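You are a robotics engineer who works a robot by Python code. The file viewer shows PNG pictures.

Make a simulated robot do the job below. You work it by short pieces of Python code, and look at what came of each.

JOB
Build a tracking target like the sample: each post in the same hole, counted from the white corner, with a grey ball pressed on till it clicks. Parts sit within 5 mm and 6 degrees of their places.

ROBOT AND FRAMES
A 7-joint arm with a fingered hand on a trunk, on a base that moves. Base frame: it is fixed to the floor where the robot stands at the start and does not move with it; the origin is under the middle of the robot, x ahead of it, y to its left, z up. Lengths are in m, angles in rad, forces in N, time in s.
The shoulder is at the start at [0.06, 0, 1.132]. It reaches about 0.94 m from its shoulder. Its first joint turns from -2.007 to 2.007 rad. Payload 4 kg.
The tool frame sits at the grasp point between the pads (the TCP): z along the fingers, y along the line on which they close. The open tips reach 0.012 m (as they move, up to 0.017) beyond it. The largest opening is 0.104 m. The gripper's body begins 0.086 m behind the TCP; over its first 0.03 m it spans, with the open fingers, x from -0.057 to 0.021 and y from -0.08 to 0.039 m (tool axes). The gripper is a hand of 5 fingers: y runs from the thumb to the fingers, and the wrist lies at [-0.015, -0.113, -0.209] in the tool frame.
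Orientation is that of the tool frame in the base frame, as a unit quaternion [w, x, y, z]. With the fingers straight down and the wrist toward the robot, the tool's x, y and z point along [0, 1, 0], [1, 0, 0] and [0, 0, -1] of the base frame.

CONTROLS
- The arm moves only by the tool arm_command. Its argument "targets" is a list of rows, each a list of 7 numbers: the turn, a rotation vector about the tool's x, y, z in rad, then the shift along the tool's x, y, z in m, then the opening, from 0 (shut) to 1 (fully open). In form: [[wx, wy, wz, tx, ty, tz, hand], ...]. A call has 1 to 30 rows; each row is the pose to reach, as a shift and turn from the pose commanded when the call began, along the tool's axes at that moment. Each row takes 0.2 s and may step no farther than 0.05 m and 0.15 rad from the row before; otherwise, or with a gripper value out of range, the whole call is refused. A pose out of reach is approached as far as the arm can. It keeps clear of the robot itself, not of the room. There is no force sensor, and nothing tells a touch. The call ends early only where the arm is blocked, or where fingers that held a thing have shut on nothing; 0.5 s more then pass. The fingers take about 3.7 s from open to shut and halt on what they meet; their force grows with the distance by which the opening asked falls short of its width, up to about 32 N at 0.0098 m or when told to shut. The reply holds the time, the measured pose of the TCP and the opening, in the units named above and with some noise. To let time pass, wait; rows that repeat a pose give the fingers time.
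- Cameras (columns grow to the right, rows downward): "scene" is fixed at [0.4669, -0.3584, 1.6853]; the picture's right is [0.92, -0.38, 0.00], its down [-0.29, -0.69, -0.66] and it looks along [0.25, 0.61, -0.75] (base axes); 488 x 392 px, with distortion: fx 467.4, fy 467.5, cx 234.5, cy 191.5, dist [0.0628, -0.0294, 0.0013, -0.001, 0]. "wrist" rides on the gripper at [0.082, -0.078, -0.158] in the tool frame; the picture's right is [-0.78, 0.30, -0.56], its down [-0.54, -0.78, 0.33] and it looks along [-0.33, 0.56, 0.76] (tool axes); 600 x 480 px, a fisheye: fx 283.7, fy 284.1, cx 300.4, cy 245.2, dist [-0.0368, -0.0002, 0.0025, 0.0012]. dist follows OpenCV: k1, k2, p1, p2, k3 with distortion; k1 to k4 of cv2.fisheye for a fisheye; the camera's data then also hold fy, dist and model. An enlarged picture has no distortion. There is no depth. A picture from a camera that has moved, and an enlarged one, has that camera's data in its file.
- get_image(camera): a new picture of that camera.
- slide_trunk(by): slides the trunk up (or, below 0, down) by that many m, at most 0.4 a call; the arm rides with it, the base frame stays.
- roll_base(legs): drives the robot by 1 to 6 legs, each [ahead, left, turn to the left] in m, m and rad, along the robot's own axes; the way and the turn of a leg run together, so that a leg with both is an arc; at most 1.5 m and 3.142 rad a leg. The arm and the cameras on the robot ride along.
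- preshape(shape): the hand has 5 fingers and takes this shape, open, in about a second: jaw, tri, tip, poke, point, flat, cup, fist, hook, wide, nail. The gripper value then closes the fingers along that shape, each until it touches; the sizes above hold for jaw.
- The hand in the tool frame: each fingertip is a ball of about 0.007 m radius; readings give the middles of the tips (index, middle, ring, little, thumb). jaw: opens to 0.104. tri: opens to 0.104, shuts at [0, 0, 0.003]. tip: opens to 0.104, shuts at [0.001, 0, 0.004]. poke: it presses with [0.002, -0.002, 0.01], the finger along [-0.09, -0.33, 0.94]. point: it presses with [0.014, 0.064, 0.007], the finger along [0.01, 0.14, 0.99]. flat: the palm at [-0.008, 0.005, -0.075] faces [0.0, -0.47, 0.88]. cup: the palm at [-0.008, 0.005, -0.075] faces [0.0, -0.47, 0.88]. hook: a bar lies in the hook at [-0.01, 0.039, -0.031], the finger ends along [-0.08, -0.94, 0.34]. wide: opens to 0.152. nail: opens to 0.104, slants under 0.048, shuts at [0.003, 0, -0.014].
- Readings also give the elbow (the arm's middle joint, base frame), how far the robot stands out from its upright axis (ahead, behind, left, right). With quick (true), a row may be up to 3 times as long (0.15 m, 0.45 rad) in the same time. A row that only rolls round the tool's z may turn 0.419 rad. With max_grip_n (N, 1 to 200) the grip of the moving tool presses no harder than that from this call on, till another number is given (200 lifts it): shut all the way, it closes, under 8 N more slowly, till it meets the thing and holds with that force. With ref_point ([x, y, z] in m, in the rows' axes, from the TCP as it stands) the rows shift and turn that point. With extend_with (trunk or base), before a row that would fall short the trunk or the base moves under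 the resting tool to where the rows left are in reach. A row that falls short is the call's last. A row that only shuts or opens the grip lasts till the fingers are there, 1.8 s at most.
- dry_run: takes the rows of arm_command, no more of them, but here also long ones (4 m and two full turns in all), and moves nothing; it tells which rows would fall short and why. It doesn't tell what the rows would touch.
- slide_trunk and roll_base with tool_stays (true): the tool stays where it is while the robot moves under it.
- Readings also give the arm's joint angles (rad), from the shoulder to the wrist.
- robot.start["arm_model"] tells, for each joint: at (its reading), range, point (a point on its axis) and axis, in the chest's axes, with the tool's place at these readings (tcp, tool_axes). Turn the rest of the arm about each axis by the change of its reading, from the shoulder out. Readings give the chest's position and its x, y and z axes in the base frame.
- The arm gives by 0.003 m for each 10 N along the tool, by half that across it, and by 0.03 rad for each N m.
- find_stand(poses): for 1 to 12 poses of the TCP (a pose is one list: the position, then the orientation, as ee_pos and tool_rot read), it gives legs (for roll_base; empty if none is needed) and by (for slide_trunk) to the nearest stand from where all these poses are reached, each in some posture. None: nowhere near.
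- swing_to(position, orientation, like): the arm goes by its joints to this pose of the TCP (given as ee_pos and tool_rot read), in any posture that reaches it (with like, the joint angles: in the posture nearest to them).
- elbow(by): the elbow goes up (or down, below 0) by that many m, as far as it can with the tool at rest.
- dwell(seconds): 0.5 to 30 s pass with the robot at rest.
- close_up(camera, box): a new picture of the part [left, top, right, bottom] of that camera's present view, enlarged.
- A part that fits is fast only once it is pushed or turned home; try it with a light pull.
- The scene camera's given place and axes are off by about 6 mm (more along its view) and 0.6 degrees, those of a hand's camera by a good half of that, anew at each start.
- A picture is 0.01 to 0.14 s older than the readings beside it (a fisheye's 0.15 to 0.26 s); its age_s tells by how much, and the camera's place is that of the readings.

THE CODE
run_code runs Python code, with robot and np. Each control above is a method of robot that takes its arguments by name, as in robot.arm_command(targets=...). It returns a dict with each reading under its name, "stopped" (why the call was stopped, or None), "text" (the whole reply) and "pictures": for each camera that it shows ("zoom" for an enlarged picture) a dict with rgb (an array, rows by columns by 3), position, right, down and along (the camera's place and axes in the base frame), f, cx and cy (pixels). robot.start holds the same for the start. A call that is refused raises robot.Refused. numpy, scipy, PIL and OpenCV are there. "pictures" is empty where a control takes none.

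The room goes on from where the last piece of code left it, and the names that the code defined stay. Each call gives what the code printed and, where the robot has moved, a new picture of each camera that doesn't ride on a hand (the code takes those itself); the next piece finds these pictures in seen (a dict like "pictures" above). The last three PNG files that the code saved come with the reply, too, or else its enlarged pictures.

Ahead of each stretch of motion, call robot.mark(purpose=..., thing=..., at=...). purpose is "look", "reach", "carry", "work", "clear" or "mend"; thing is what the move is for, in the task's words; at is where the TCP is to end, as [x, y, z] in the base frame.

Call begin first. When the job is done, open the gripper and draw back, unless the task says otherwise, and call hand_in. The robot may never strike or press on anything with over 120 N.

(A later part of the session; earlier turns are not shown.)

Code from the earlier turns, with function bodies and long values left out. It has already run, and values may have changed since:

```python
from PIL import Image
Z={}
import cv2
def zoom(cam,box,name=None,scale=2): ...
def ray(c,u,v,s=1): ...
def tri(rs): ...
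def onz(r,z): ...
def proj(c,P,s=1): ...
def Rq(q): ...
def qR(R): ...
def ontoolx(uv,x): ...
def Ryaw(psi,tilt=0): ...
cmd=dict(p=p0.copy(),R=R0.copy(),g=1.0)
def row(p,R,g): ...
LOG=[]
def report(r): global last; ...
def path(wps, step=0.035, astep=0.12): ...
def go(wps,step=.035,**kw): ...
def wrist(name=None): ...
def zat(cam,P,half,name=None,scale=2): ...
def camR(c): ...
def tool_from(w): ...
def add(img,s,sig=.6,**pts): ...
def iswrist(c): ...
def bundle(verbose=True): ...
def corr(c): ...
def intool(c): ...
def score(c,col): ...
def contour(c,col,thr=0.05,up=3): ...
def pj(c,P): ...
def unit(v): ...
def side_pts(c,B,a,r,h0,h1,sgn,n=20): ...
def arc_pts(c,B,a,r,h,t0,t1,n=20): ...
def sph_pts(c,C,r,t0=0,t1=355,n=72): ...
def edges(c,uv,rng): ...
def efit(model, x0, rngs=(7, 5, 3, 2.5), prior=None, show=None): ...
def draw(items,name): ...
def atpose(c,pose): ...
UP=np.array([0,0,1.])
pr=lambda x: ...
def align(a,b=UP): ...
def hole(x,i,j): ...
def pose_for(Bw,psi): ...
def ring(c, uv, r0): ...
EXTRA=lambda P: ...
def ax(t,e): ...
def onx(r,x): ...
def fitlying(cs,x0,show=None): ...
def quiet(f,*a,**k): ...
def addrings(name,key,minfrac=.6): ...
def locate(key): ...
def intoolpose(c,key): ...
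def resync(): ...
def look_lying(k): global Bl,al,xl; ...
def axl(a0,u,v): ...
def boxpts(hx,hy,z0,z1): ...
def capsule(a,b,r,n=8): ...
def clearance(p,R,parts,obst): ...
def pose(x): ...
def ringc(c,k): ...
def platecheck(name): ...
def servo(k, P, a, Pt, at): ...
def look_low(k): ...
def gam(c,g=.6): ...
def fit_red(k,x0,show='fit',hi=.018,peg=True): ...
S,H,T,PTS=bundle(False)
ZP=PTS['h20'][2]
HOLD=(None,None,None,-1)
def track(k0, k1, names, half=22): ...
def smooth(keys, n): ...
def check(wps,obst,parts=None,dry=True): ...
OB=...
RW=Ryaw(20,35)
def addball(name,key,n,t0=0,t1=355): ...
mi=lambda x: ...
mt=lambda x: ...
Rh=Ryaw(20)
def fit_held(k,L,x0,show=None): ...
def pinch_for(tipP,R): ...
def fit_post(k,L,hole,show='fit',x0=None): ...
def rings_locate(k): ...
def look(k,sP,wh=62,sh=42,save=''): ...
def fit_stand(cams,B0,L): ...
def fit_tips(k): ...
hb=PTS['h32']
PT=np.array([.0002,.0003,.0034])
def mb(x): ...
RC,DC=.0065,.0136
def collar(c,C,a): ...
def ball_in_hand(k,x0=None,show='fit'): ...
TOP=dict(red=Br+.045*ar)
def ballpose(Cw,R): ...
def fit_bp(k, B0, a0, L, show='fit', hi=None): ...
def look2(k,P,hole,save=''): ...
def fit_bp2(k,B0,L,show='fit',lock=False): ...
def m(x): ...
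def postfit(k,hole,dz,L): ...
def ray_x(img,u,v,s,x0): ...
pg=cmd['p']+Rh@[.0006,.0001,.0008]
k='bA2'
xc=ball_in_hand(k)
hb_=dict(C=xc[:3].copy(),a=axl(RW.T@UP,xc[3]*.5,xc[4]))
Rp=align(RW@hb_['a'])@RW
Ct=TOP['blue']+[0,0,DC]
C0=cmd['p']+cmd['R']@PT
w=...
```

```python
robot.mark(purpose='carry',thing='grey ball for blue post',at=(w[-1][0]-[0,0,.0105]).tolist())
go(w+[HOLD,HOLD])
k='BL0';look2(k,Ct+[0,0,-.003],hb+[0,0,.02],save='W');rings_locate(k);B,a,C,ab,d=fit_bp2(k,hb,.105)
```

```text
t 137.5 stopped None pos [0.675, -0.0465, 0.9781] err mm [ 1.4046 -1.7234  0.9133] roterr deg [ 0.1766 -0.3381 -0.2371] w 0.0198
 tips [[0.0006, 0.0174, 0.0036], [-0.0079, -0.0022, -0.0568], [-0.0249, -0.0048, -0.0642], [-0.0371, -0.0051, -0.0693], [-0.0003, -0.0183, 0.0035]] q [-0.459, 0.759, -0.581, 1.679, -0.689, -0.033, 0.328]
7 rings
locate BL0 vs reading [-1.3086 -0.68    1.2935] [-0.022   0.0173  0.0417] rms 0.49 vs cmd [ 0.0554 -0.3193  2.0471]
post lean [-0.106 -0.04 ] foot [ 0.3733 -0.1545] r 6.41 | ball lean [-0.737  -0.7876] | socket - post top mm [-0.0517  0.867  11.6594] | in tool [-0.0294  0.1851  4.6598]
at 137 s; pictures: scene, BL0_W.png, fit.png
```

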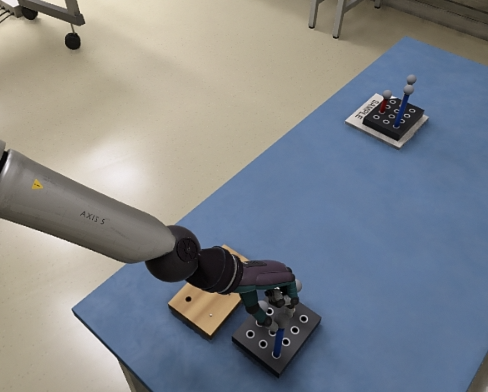

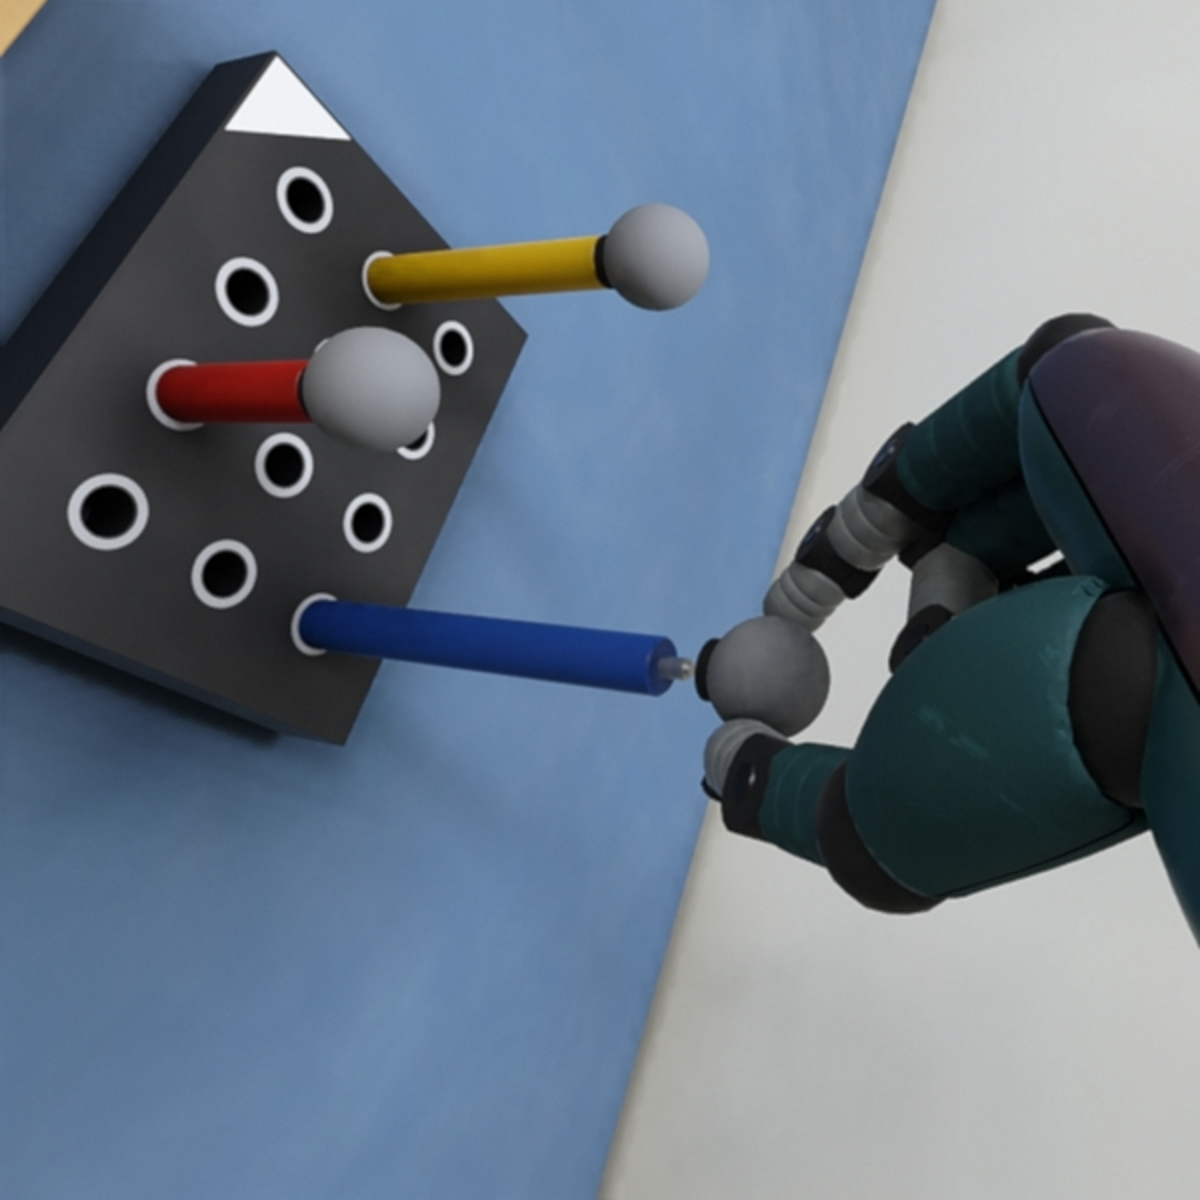

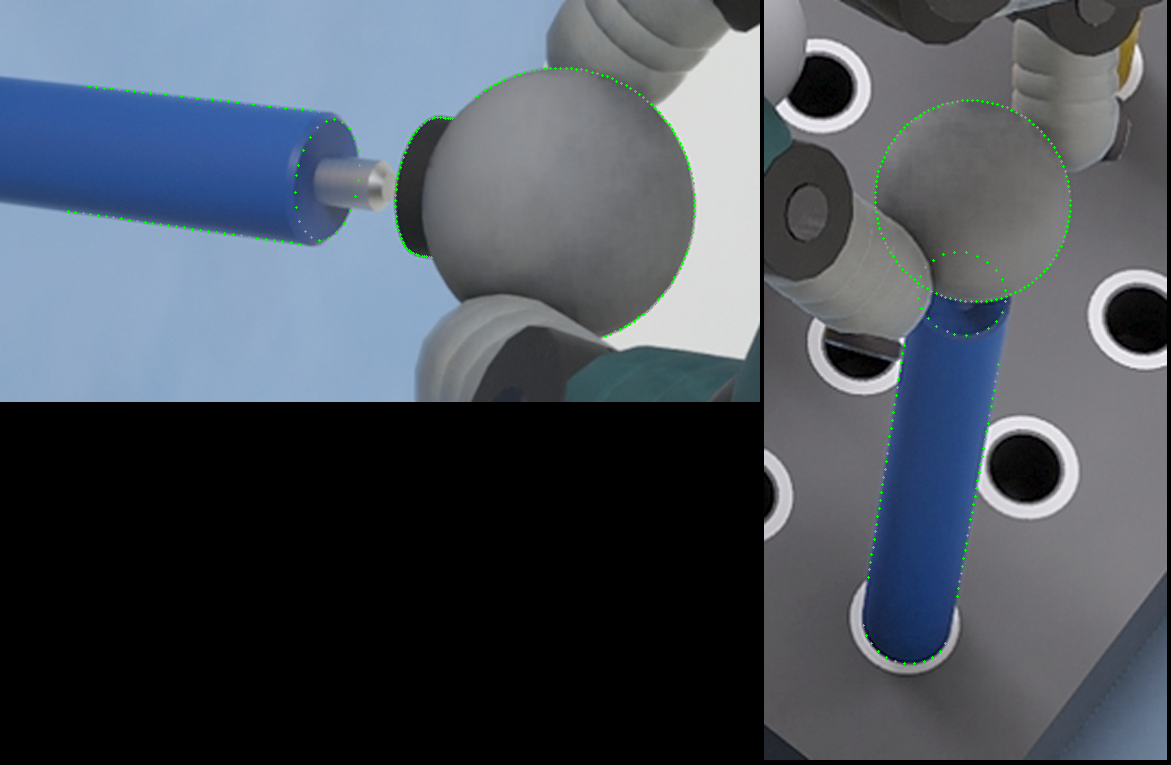

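```python
go([(cmd['p']-d+[-.0004,.0003,.0077],None,None,-2),HOLD,HOLD])
k='BL1';look2(k,Ct+[0,0,-.003],hb+[0,0,.02]);rings_locate(k);B,a,C,ab,d=fit_bp2(k,hb,.105)
```

```text
t 138.6 stopped None pos [0.673, -0.0461, 0.975] err mm [-0.247  -0.7564  1.7727] roterr deg [ 0.1766 -0.3381 -0.2371] w 0.0198
 tips [[0.0006, 0.0174, 0.0036], [-0.0079, -0.0022, -0.0568], [-0.0249, -0.0048, -0.0642], [-0.0371, -0.0051, -0.0693], [-0.0003, -0.0183, 0.0035]] q [-0.468, 0.775, -0.595, 1.681, -0.681, -0.047, 0.332]
7 rings
locate BL1 vs reading [-1.3144 -0.2047 -0.2889] [-0.0153  0.033   0.0368] rms 0.36 vs cmd [ 0.0681 -0.4532  1.1928]
post lean [-0.1095 -0.0728] foot [ 0.3651 -0.1575] r 6.42 | ball lean [-0.2746 -1.0262] | socket - post top mm [-0.5349  0.3143  6.9623] | in tool [-0.0613  0.1471  4.5385]
at 139 s; pictures: scene, fit.png
```

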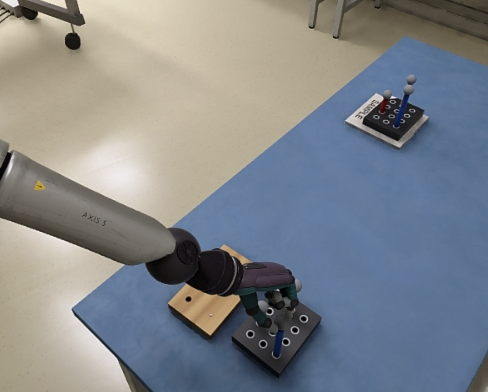

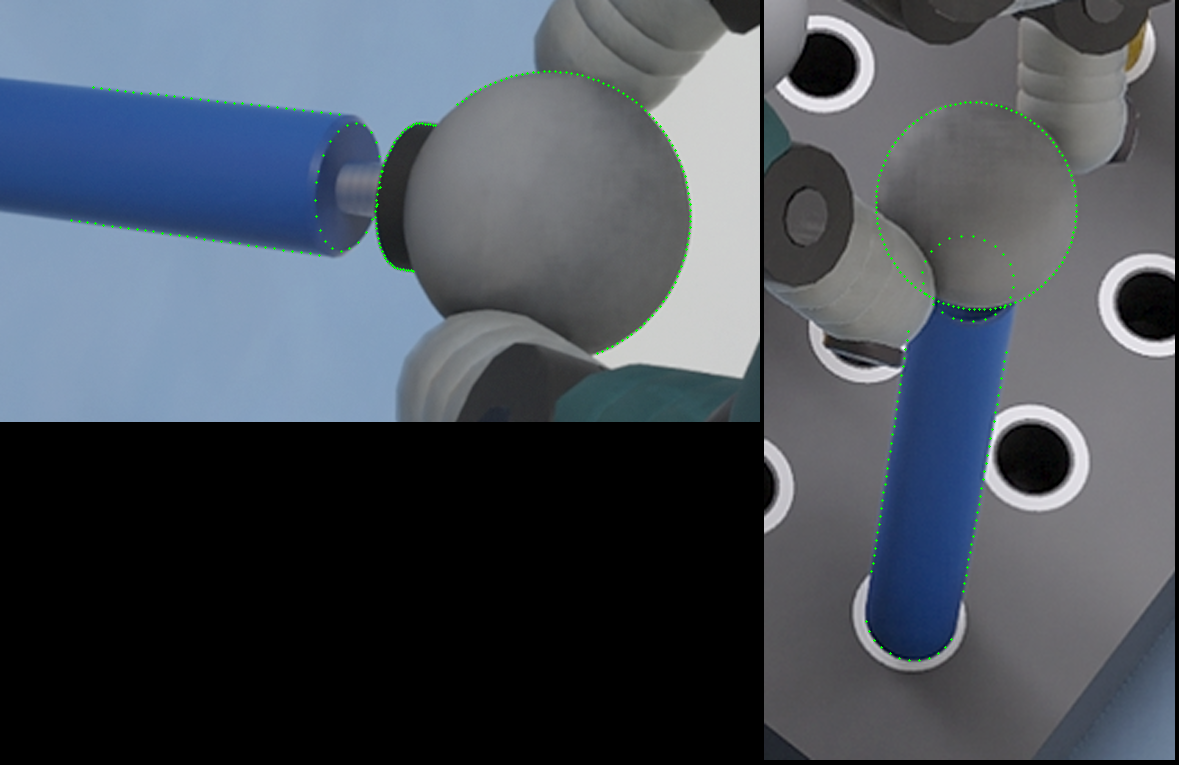

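```python
p1=cmd['p']-d*[.8,.8,0]
go([(p1,None,None,-1),(p1-[0,0,.0006],None,None,-1),(p1-[0,0,.0035],None,None,-2),HOLD,HOLD])
k='BL2';look2(k,Ct+[0,0,-.003],hb+[0,0,.02]);rings_locate(k);B,a,C,ab,d=fit_bp2(k,hb,.105)
```

```text
t 139.8 stopped None pos [0.6742, -0.0461, 0.9703] err mm [ 0.525  -0.5049  0.5727] roterr deg [ 0.1766 -0.3381 -0.2371] w 0.0196
 tips [[0.0006, 0.0174, 0.0036], [-0.0079, -0.0022, -0.0568], [-0.0249, -0.0048, -0.0642], [-0.0371, -0.0051, -0.0693], [-0.0003, -0.0169, 0.0031]] q [-0.471, 0.787, -0.602, 1.681, -0.674, -0.058, 0.335]
7 rings
locate BL2 vs reading [ 0.6415 -0.8128  2.02  ] [-0.0069 -0.0454 -0.0131] rms 0.54 vs cmd [ 0.482  -0.7374  1.0171]
post lean [-0.0649 -0.1055] foot [ 0.3708 -0.1442] r 6.42 | ball lean [-0.4049  0.0955] | socket - post top mm [ 0.3029 -0.2598  3.7065] | in tool [-0.1827  0.2649  4.1073]
at 140 s; pictures: scene, fit.png
```

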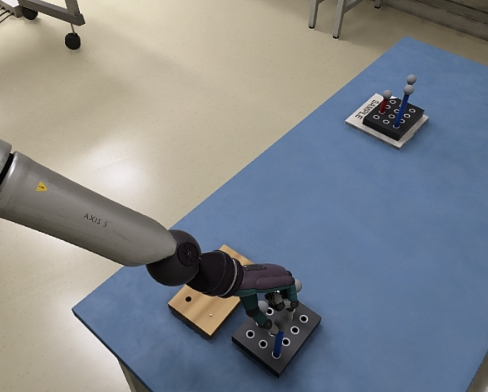

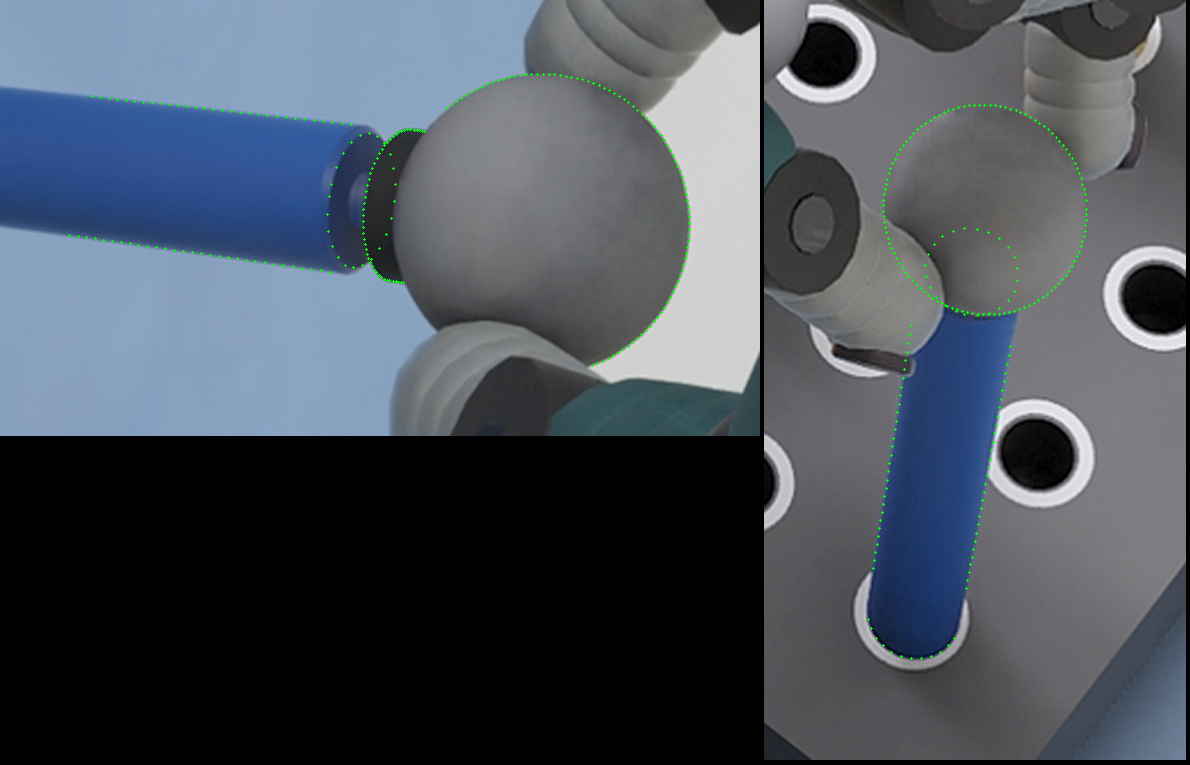

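```python
pseatB=cmd['p']+[-.0003,.0002,-d[2]]
robot.mark(purpose='work',thing='grey ball on blue post',at=pseatB.tolist())
go([(pseatB,None,None,-3),(pseatB-[0,0,.005],None,None,-4),HOLD,HOLD],max_grip_n=12)
k='BL3';look2(k,Ct+[0,0,-.003],hb+[0,0,.02],save='w');rings_locate(k);B,a,C,ab,d=fit_bp2(k,hb,.105,lock=True)
```

```text
t 141.7 stopped None pos [0.6746, -0.0443, 0.9648] err mm [1.225  1.0951 3.7793] roterr deg [ 0.1837 -0.5193 -0.2515] w 0.0204
 tips [[0.0006, 0.0174, 0.0036], [-0.0082, -0.0023, -0.0579], [-0.0248, -0.0046, -0.0653], [-0.0371, -0.0045, -0.0701], [-0.0021, -0.016, 0.002]] q [-0.487, 0.81, -0.625, 1.679, -0.658, -0.075, 0.34]
7 rings
locate BL3 vs reading [-0.7947 -0.3569 -1.0105] [ 0.0032  0.0114 -0.0318] rms 0.34 vs cmd [ 0.7418 -0.318   4.4937]
post lean [0.3876 0.0896] foot [ 0.3574 -0.2148] r 6.43 | ball lean [0.3876 0.0896] | socket - post top mm [0.1523 0.0079 0.0707] | in tool [-1.384   1.0975  3.0389]
at 142 s; pictures: scene, BL3_w.png, fit.png
```

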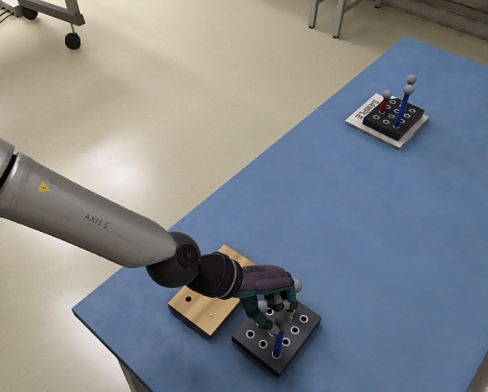

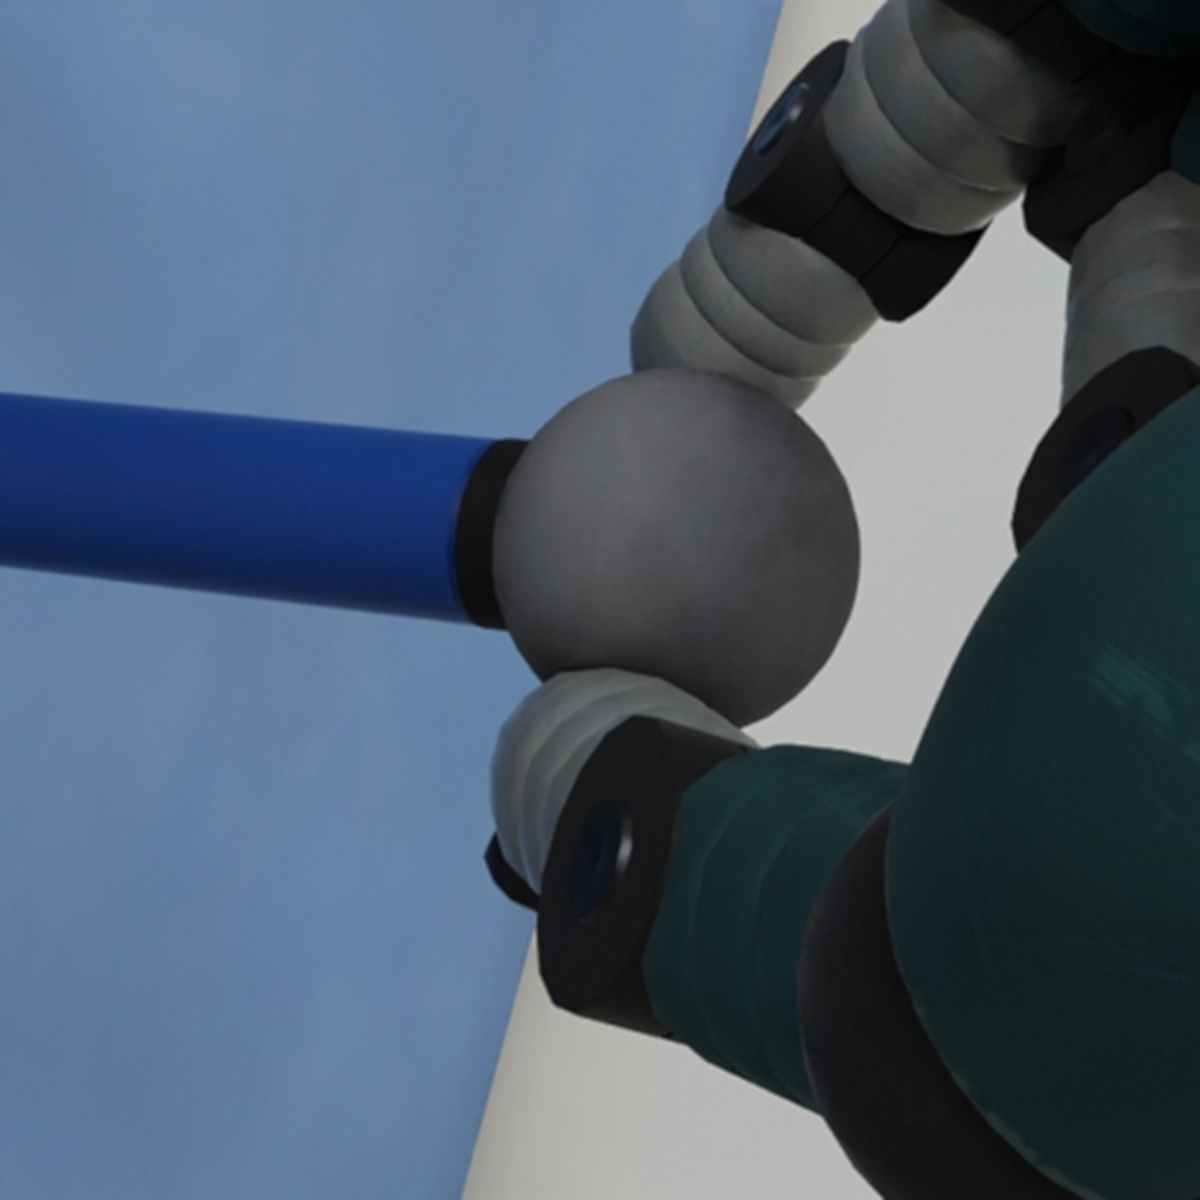

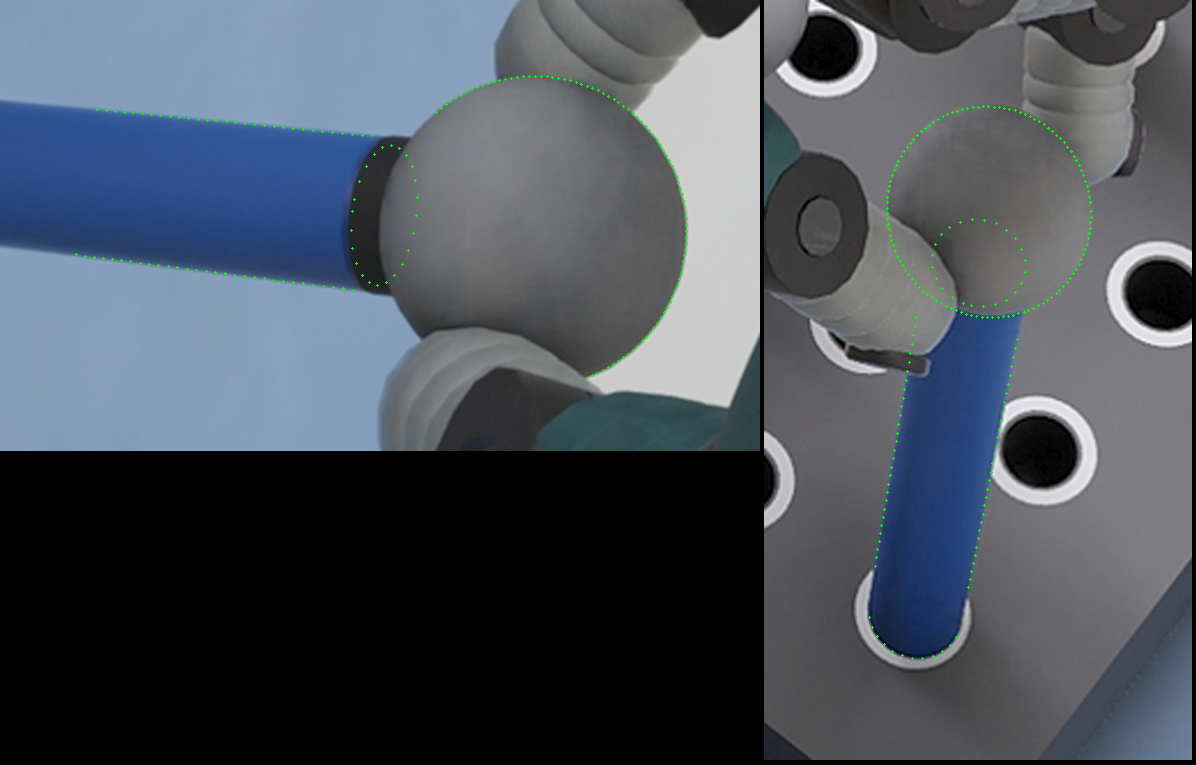

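```python
robot.mark(purpose='work',thing='grey ball on blue post',at=(pseatB+[0,0,.0025]).tolist())
go([(pseatB+[0,0,.0025],None,None,-3),HOLD,HOLD],max_grip_n=8)
x=postfit('BL4',hb,.003,.105)
Image.fromarray(Z['BL4_w']['rgb']).resize((1000,1000),Image.BICUBIC).save('a.png')
B,a,C,ab,d=fit_bp2('BL4',hb,.105,lock=True)
```

```text
t 142.9 stopped None pos [0.6742, -0.0455, 0.9679] err mm [ 0.825  -0.1049 -0.6207] roterr deg [ 0.1501 -0.1861 -0.2856] w 0.0178
 tips [[0.0006, 0.0174, 0.0036], [-0.0082, -0.0023, -0.0579], [-0.0248, -0.0046, -0.0653], [-0.0371, -0.0045, -0.0701], [0.001, -0.0162, 0.0029]] q [-0.476, 0.792, -0.609, 1.682, -0.667, -0.063, 0.333]
7 rings
locate BL4 vs reading [-1.     -0.5069  0.793 ] [-0.0041 -0.0192  0.0409] rms 0.39 vs cmd [ 0.2108 -0.7519 -0.6379]
fit [ 0.6751 -0.048   0.8453 -0.0011  0.0044] sd(1px) [0.0765 0.062  0.0986 3.0277 2.7545] med 0.22 n 160
foot - hole [0.2202 0.0311 0.0846] lean [-0.0643  0.2516]
post lean [-0.073   0.1762] foot [0.295  0.0988] r 6.42 | ball lean [-0.073   0.1762] | socket - post top mm [ 0.0652 -0.0247  0.1688] | in tool [0.7607 0.8482 4.2741]
at 143 s; pictures: scene, f_w.png, a.png, fit.png
```

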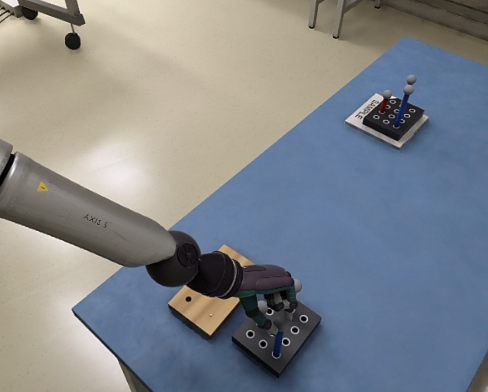

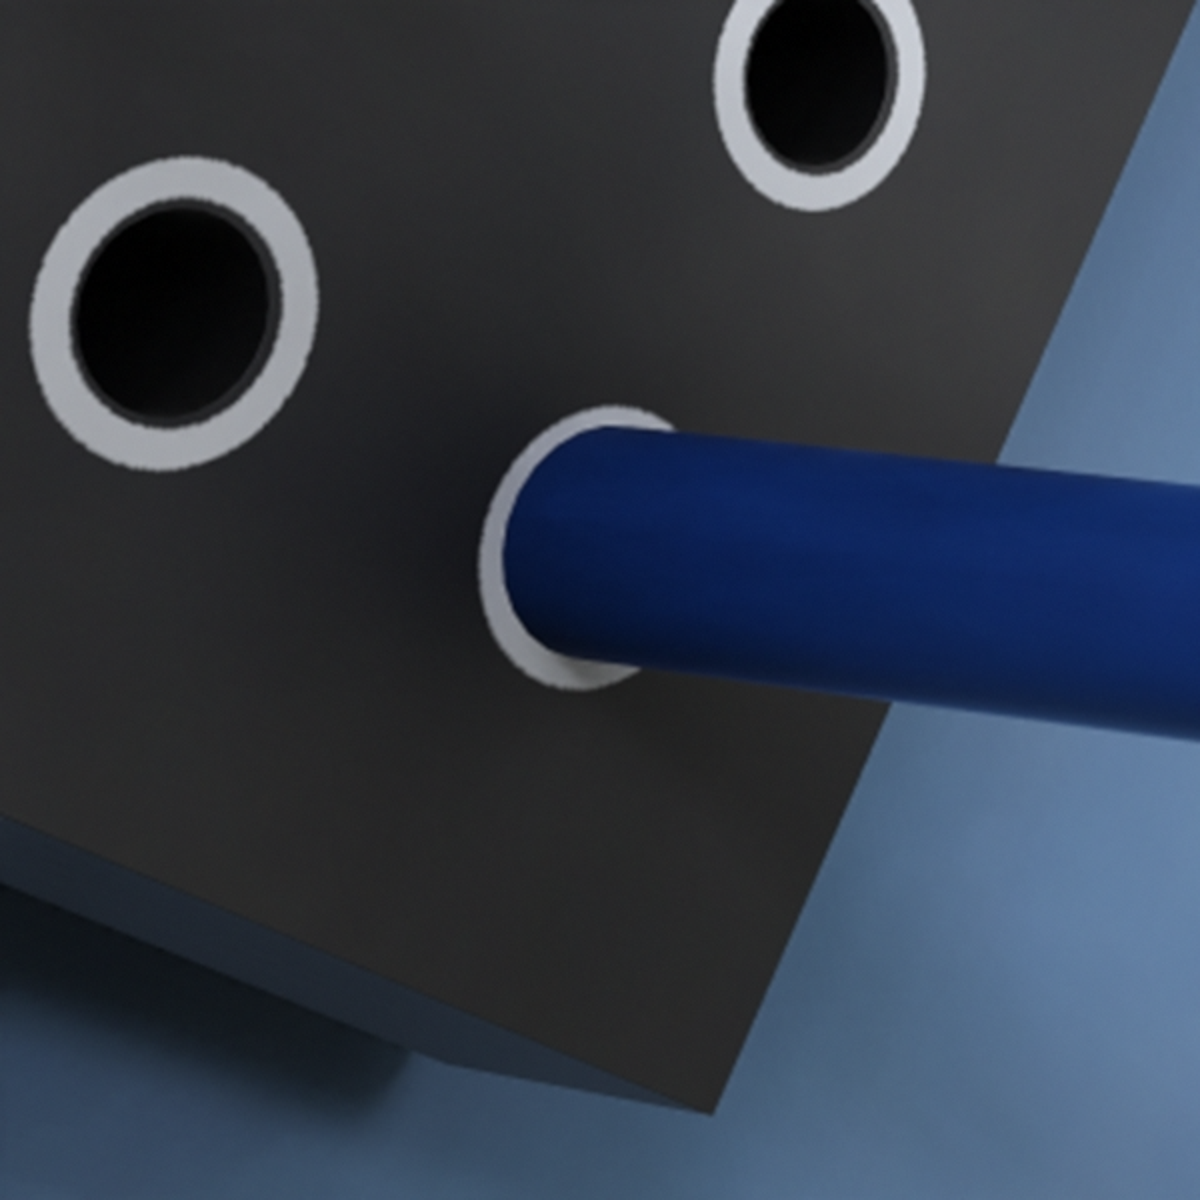

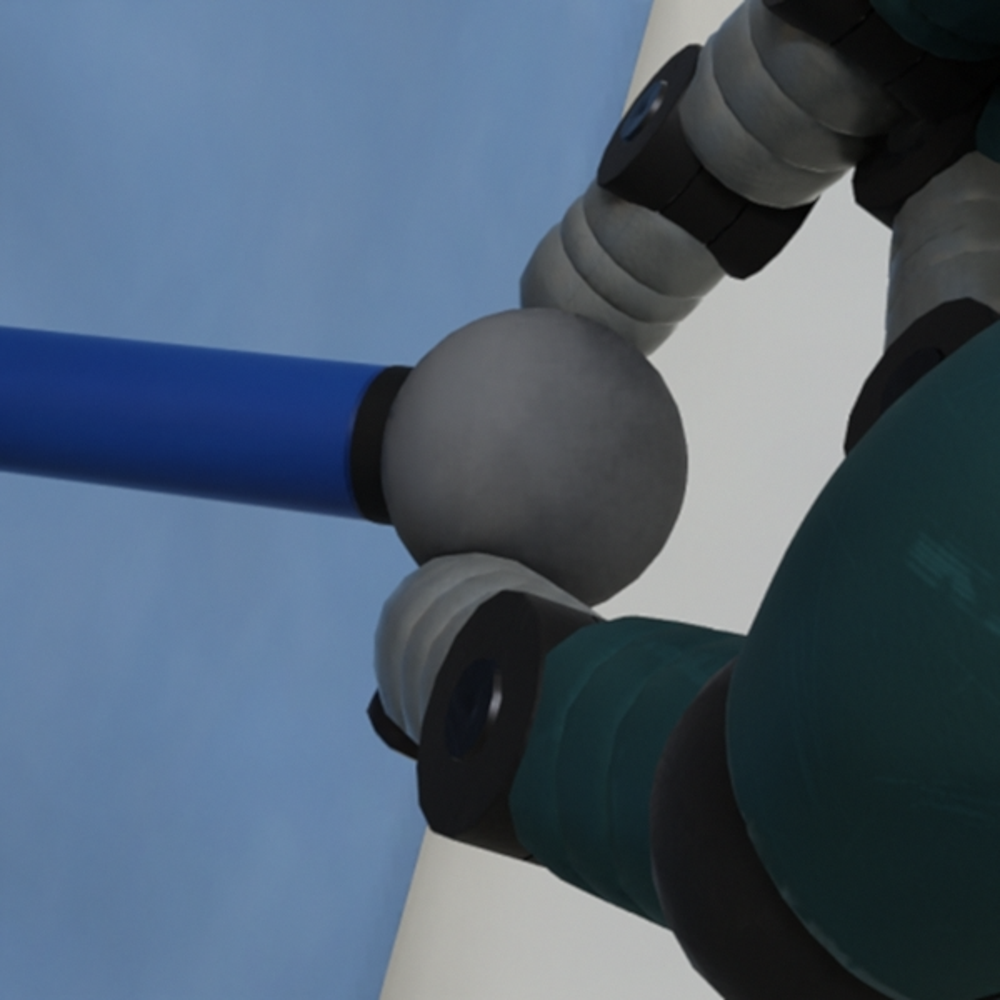

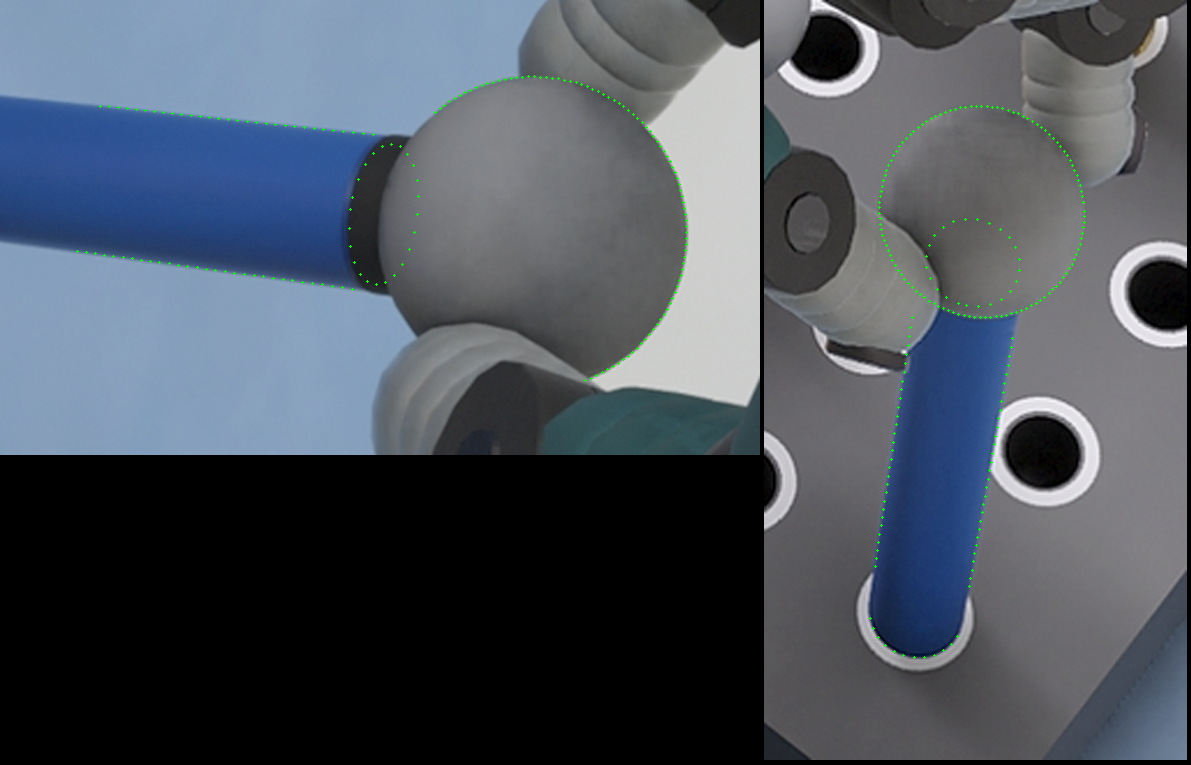

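```python
Z['sB2']=zoom('scene',[235,285,330,385],'sB2');platecheck('sB2')
ks=list(T.keys());print(ks)
i0=ks.index('r_back')
for kk in ks[i0-9:]:
    if kk+'_w' not in Z: continue
    p,R=T[kk]
    # commanded pose nearest in time
    j=int(np.argmin([np.linalg.norm(np.array(l['r']['ee_pos'])-p) for l in LOG]))
    gam(Z[kk+'_w'],.7);ct=intool(Z[kk+'_w'])
    best=None
    for dz in(0,.003):
        xx=quiet(efit,lambda x:[(ct,sph_pts(ct,x,.01247,-130,70,90))],PT+RW.T@[0,0,dz],rngs=(12,9,7,5,3,2.5))
        if best is None: best=xx
    print(kk,'tool z',round(p[2]*1e3,2),'ball in tool up',((best-PT)@(R.T@UP)*1e3).round(2),((xx-PT)@(R.T@UP)*1e3).round(2),'ball z-ZP',round(((p+R@xx)[2]-ZP)*1e3,2))
for l in LOG[-34:]: print(l['r']['time_s'],(l['cmd']['p'][2]*1e3).round(1),round(l['r']['ee_pos'][2]*1e3,1),l['r']['width'],l['r']['fingertips'][0],l['r']['fingertips'][4])
```

```text
sB2 [('h02', array([-0.1,  0.1])), ('h12', array([-0.1,  0.1])), ('h22', array([0.1, 0.1])), ('h30', array([-0.2, -0.1])), ('h31', array([-0.1, -0. ]))]
['0', 'a', 'b', 'c', 'd', 'e', 'f', 'h', 'i', 'j', 'k', 'l', 'm', 'n', 'o', 'p', 'q', 'r', 's', 't', 'u', 'y1', 'y5', 'y6', 'y8', 'b1', 'b3', 'b4', 'b5', 'b6', 'c1', 'c3', 'c4', 'c5', 'c6', 'c7', 'c8', 'c9', 'c10', 'c11', 'r_back', 'bB0', 'y0', 'BY1', 'BY2', 'BY3', 'BY4', 'BY5', 'BY6', 'BY7', 'bA0', 'BL0', 'BL1', 'BL2', 'BL3', 'BL4']
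c3 tool z 917.18 ball in tool up 0.66 0.65 ball z-ZP 69.75
c4 tool z 913.99 ball in tool up 0.21 0.21 ball z-ZP 66.12
c5 tool z 913.65 ball in tool up 0.37 0.37 ball z-ZP 65.94
c6 tool z 909.33 ball in tool up 0.32 0.32 ball z-ZP 61.58
c7 tool z 906.0 ball in tool up 0.96 0.96 ball z-ZP 58.88
c8 tool z 904.51 ball in tool up 2.05 2.05 ball z-ZP 58.48
c9 tool z 906.92 ball in tool up 0.93 0.93 ball z-ZP 59.76
c10 tool z 901.36 ball in tool up 2.16 5.12 ball z-ZP 58.4
c11 tool z 907.64 ball in tool up 3.34 3.34 ball z-ZP 62.9
r_back tool z 903.23 ball in tool up 3.37 3.38 ball z-ZP 58.53
bB0 tool z 859.03 ball in tool up -0.45 10.05 ball z-ZP 20.98
y0 tool z 946.39 ball in tool up 1.78 1.78 ball z-ZP 100.06
BY1 tool z 941.68 ball in tool up 1.73 1.73 ball z-ZP 95.31
BY2 tool z 939.29 ball in tool up 1.9 1.9 ball z-ZP 93.08
BY3 tool z 935.04 ball in tool up 2.39 2.39 ball z-ZP 89.32
BY4 tool z 932.0 ball in tool up 4.58 4.57 ball z-ZP 88.46
BY5 tool z 934.22 ball in tool up -3.21 -0.82 ball z-ZP 85.29
BY6 tool z 930.34 ball in tool up -7.65 2.57 ball z-ZP 84.79
BY7 tool z 920.26 ball in tool up -6.03 -2.91 ball z-ZP 69.24
bA0 tool z 859.97 ball in tool up -1.93 26.91 ball z-ZP 38.78
BL0 tool z 979.23 ball in tool up -0.78 9.24 ball z-ZP 140.39
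BL1 tool z 974.42 ball in tool up -0.64 9.48 ball z-ZP 135.82
BL2 tool z 970.74 ball in tool up -0.36 -0.36 ball z-ZP 122.3
BL3 tool z 965.51 ball in tool up 1.31 1.31 ball z-ZP 118.75
BL4 tool z 967.88 ball in tool up -1.04 6.11 ball z-ZP 125.91
90.4 857.9 857.4 0.0201 [-0.0002, 0.0169, 0.0044] [0.0, -0.0197, 0.0026]
91.2 861.9 861.1 0.0201 [-0.0002, 0.0169, 0.0044] [0.0, -0.0197, 0.0026]
94.9 916.7 917.4 0.0198 [-0.0002, 0.0169, 0.0044] [0.0, -0.0197, 0.0026]
95.8 913.1 912.9 0.0187 [-0.0002, 0.0169, 0.0044] [0.0, -0.0197, 0.0026]
96.5 913.1 914.0 0.0187 [-0.0002, 0.0169, 0.0044] [0.0, -0.0197, 0.0026]
97.4 909.6 909.9 0.0187 [-0.0002, 0.0169, 0.0044] [0.0, -0.0197, 0.0026]
98.5 904.4 905.9 0.0187 [-0.0002, 0.0169, 0.0044] [0.0, -0.0197, 0.0026]
99.8 901.4 904.6 0.0193 [0.0006, 0.0163, 0.0037] [-0.0015, -0.0189, 0.0026]
100.9 907.4 907.7 0.0193 [0.0006, 0.0163, 0.0037] [0.0, -0.0182, 0.002]
102.6 898.0 902.2 0.0193 [0.0008, 0.0153, 0.0041] [-0.0015, -0.0164, 0.0031]
104.0 907.7 907.6 0.0192 [0.002, 0.0154, 0.0043] [0.0023, -0.0177, 0.0023]
104.9 903.0 901.8 0.0189 [0.002, 0.0154, 0.0043] [0.0023, -0.0177, 0.0023]
106.6 903.0 901.9 0.0397 [-0.0006, 0.0275, 0.0036] [0.0005, -0.0275, 0.0029]
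109.3 857.9 858.5 0.0369 [0.0, 0.0257, 0.0042] [0.0, -0.0257, 0.0031]
111.4 857.7 856.5 0.0188 [-0.0001, 0.0157, 0.0035] [0.0005, -0.0179, 0.0028]
112.3 861.7 861.2 0.0188 [-0.0001, 0.0157, 0.0035] [0.0005, -0.0179, 0.0028]
115.9 945.7 945.2 0.0188 [-0.0001, 0.0157, 0.0035] [0.0005, -0.0179, 0.0028]
116.7 941.2 942.6 0.0188 [-0.0001, 0.0157, 0.0035] [0.0005, -0.0179, 0.0028]
118.0 938.2 939.0 0.0188 [-0.0001, 0.0157, 0.0035] [0.0005, -0.0179, 0.0028]
119.1 933.8 934.5 0.0188 [-0.0001, 0.0157, 0.0035] [0.0005, -0.0179, 0.0028]
120.6 928.6 933.3 0.019 [-0.0001, 0.0157, 0.0035] [-0.0021, -0.0172, 0.003]
121.7 934.4 934.2 0.0144 [0.001, 0.012, 0.0024] [0.0011, -0.0111, 0.002]
123.2 929.4 930.0 0.0153 [0.0004, 0.0125, 0.0042] [0.001, -0.0133, 0.0025]
124.5 919.6 920.4 0.0154 [0.0004, 0.0125, 0.0042] [0.0003, -0.0132, 0.0015]
126.0 919.6 920.0 0.03 [0.0001, 0.0218, 0.0042] [-0.0003, -0.0231, 0.0027]
129.5 859.2 860.3 0.0371 [-0.0004, 0.0256, 0.0044] [0.0004, -0.0268, 0.0026]
130.7 858.4 858.6 0.0314 [-0.0001, 0.0222, 0.0041] [0.0007, -0.0231, 0.003]
132.4 858.4 858.6 0.0224 [0.0006, 0.0174, 0.0036] [-0.0003, -0.0183, 0.0035]
133.3 863.4 864.3 0.0211 [0.0006, 0.0174, 0.0036] [-0.0003, -0.0183, 0.0035]
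137.5 977.2 978.1 0.0198 [0.0006, 0.0174, 0.0036] [-0.0003, -0.0183, 0.0035]
138.6 973.2 975.0 0.0198 [0.0006, 0.0174, 0.0036] [-0.0003, -0.0183, 0.0035]
139.8 969.7 970.3 0.0196 [0.0006, 0.0174, 0.0036] [-0.0003, -0.0169, 0.0031]
141.7 961.0 964.8 0.0204 [0.0006, 0.0174, 0.0036] [-0.0021, -0.016, 0.002]
142.9 968.5 967.9 0.0178 [0.0006, 0.0174, 0.0036] [0.001, -0.0162, 0.0029]
at 143 s; pictures: sB2.png
```

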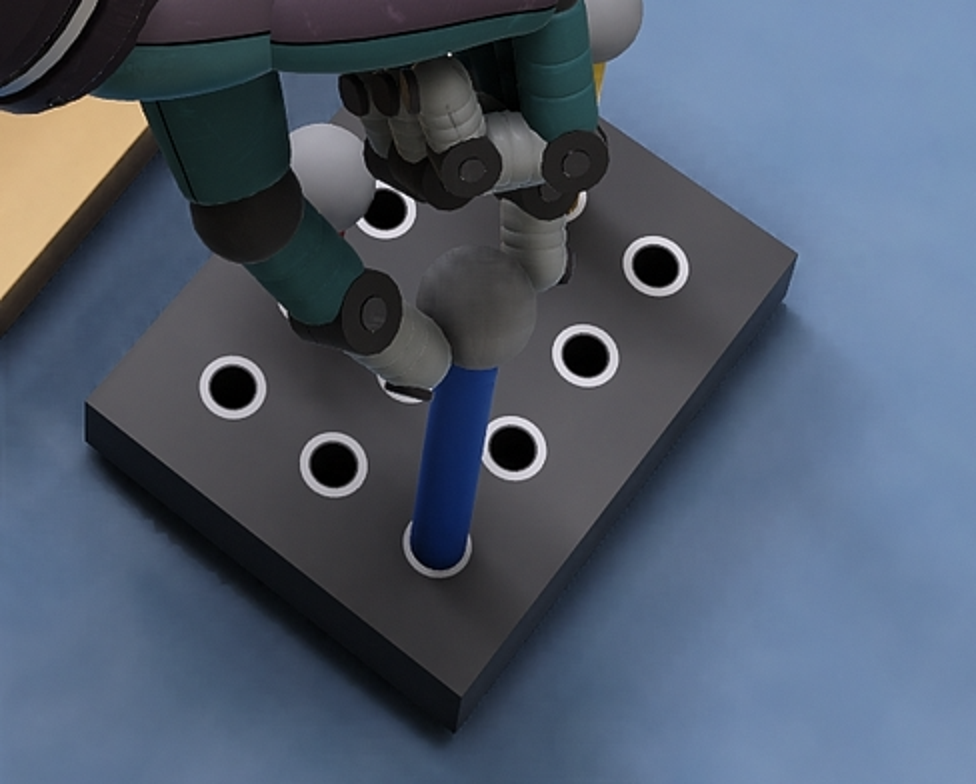

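```python
def raw(c): return c.get('rgb0',c['rgb'])
def canon(name,ref):
    c=intool(Z[name]);r=intool(Z[ref])
    K=lambda c:np.array([[c['f'],0,c['cx']],[0,c.get('fy',c['f']) or c['f'],c['cy']],[0,0,1]])
    M=lambda c:np.array([c['right'],c['down'],c['along']])
    Hm=K(r)@M(r)@M(c).T@np.linalg.inv(K(c))
    return cv2.warpPerspective(raw(Z[name]),Hm,(600,600),flags=cv2.INTER_CUBIC)
ref='BL3_w'
def gr(im): 
    g=np.log(im.astype(np.float32).mean(2)+8);return g-cv2.GaussianBlur(g,(0,0),6)
R0=gr(canon(ref,ref))
def match(im,u,v,h=26,s=40):
    t=R0[v-h:v+h,u-h:u+h];v0=max(v-h-s,0);a=gr(im)[v0:v+h+s,u-h-s:u+h+s]
    m=cv2.matchTemplate(a,t,cv2.TM_CCOEFF_NORMED);m=cv2.resize(m,None,fx=8,fy=8,interpolation=cv2.INTER_CUBIC);_,q,_,l=cv2.minMaxLoc(m)
    return (round((l[0]+.5)/8-.5-s,1),round((l[1]+.5)/8-.5-(v-h-v0),1),round(q,2))
for kk in['c3','c5','c6','c7','c8','c9','c10','c11','r_back','y0','BY1','BY2','BY3','BY4','BY5','BY6','BY7','BL0','BL1','BL2','BL3','BL4']:
    im=canon(kk+'_w',ref);print(kk,'thumb',match(im,300,428,34),'index',match(im,392,62))
print('px per mm',Z[ref]['f']/.195/1000)
```

```text
c3 thumb (-12.4, 9.3, 0.85) index (-4.6, 3.3, 0.87)
c5 thumb (-13.6, 1.4, 0.74) index (-4.4, 4.3, 0.86)
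c6 thumb (-14.3, 2.7, 0.74) index (-4.3, 3.7, 0.9)
c7 thumb (-12.4, 6.7, 0.78) index (-4.4, 4.4, 0.88)
c8 thumb (-4.7, 4.6, 0.94) index (-3.3, 5.4, 0.85)
c9 thumb (-11.4, 2.4, 0.83) index (-3.2, 5.4, 0.92)
c10 thumb (-4.6, 0.4, 0.9) index (-5.3, 9.7, 0.91)
c11 thumb (-15.7, -14.7, 0.67) index (-17.7, 2.3, 0.62)
r_back thumb (-15.7, -13.6, 0.7) index (-18.4, 2.6, 0.62)
y0 thumb (-13.7, -2.6, 0.75) index (-2.8, 3.4, 0.97)
BY1 thumb (-13.7, -2.7, 0.74) index (-2.8, 3.4, 0.96)
BY2 thumb (-13.6, -1.4, 0.75) index (-2.4, 3.7, 0.97)
BY3 thumb (-11.6, 0.6, 0.76) index (-2.8, 3.4, 0.97)
BY4 thumb (-0.1, -0.6, 0.96) index (-4.8, 3.4, 0.94)
BY5 thumb (-6.6, -40.3, 0.79) index (-12.4, 23.4, 0.93)
BY6 thumb (-4.3, -34.6, 0.92) index (-12.3, 23.6, 0.94)
BY7 thumb (-3.4, -34.4, 0.93) index (-12.6, 23.3, 0.95)
BL0 thumb (-14.6, 0.6, 0.74) index (-2.3, 2.4, 0.99)
BL1 thumb (-14.6, 2.4, 0.74) index (-1.7, 2.4, 0.99)
BL2 thumb (-11.4, 6.6, 0.83) index (-0.7, 0.6, 0.98)
BL3 thumb (-0.1, 0.1, 1.0) index (0.3, -0.4, 1.01)
BL4 thumb (-15.4, -9.8, 0.73) index (-4.4, 1.7, 0.97)
px per mm 7.336410256410256
at 143 s; pictures: none, as the robot has not moved
```

```python
robot.mark(purpose='work',thing='grey ball on blue post',at=(pseatB+[0,0,.0036]).tolist())
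go([(pseatB+[0,0,.0036],None,None,-2),HOLD,HOLD])
x=postfit('BL5',hb,.001,.105)
B,a,C,ab,d=fit_bp2('BL5',hb,.105,lock=True)
im=canon('BL5_w',ref);print('thumb',match(im,300,428,34),'index',match(im,392,62))
```

```text
t 143.8 stopped None pos [0.6729, -0.0458, 0.9684] err mm [-0.475  -0.4049 -1.2207] roterr deg [ 0.1479 -0.3186 -0.1478] w 0.0186
 tips [[0.0006, 0.0174, 0.0036], [-0.0082, -0.0023, -0.0579], [-0.0248, -0.0046, -0.0653], [-0.0371, -0.0045, -0.0701], [0.001, -0.0162, 0.0029]] q [-0.476, 0.789, -0.609, 1.686, -0.668, -0.065, 0.332]
7 rings
locate BL5 vs reading [-0.9265 -0.2169  0.5307] [ 0.0158 -0.0212 -0.0338] rms 0.32 vs cmd [-0.4583 -1.4539 -0.6443]
fit [ 0.6745 -0.0481  0.8463 -0.0032  0.    ] sd(1px) [0.0806 0.0619 0.0924 3.0489 2.7341] med 0.2 n 160
foot - hole [-0.3861 -0.0612  1.107 ] lean [-0.1818  0.0007]
post lean [-0.1521 -0.1348] foot [-0.3243  0.0529] r 6.41 | ball lean [-0.1521 -0.1348] | socket - post top mm [0.0474 0.0287 1.3739] | in tool [0.7839 0.7384 4.1221]
thumb (-16.2, -4.4, 0.77) index (-5.2, 2.6, 0.98)
at 144 s; pictures: scene, f_w.png, fit.png
```

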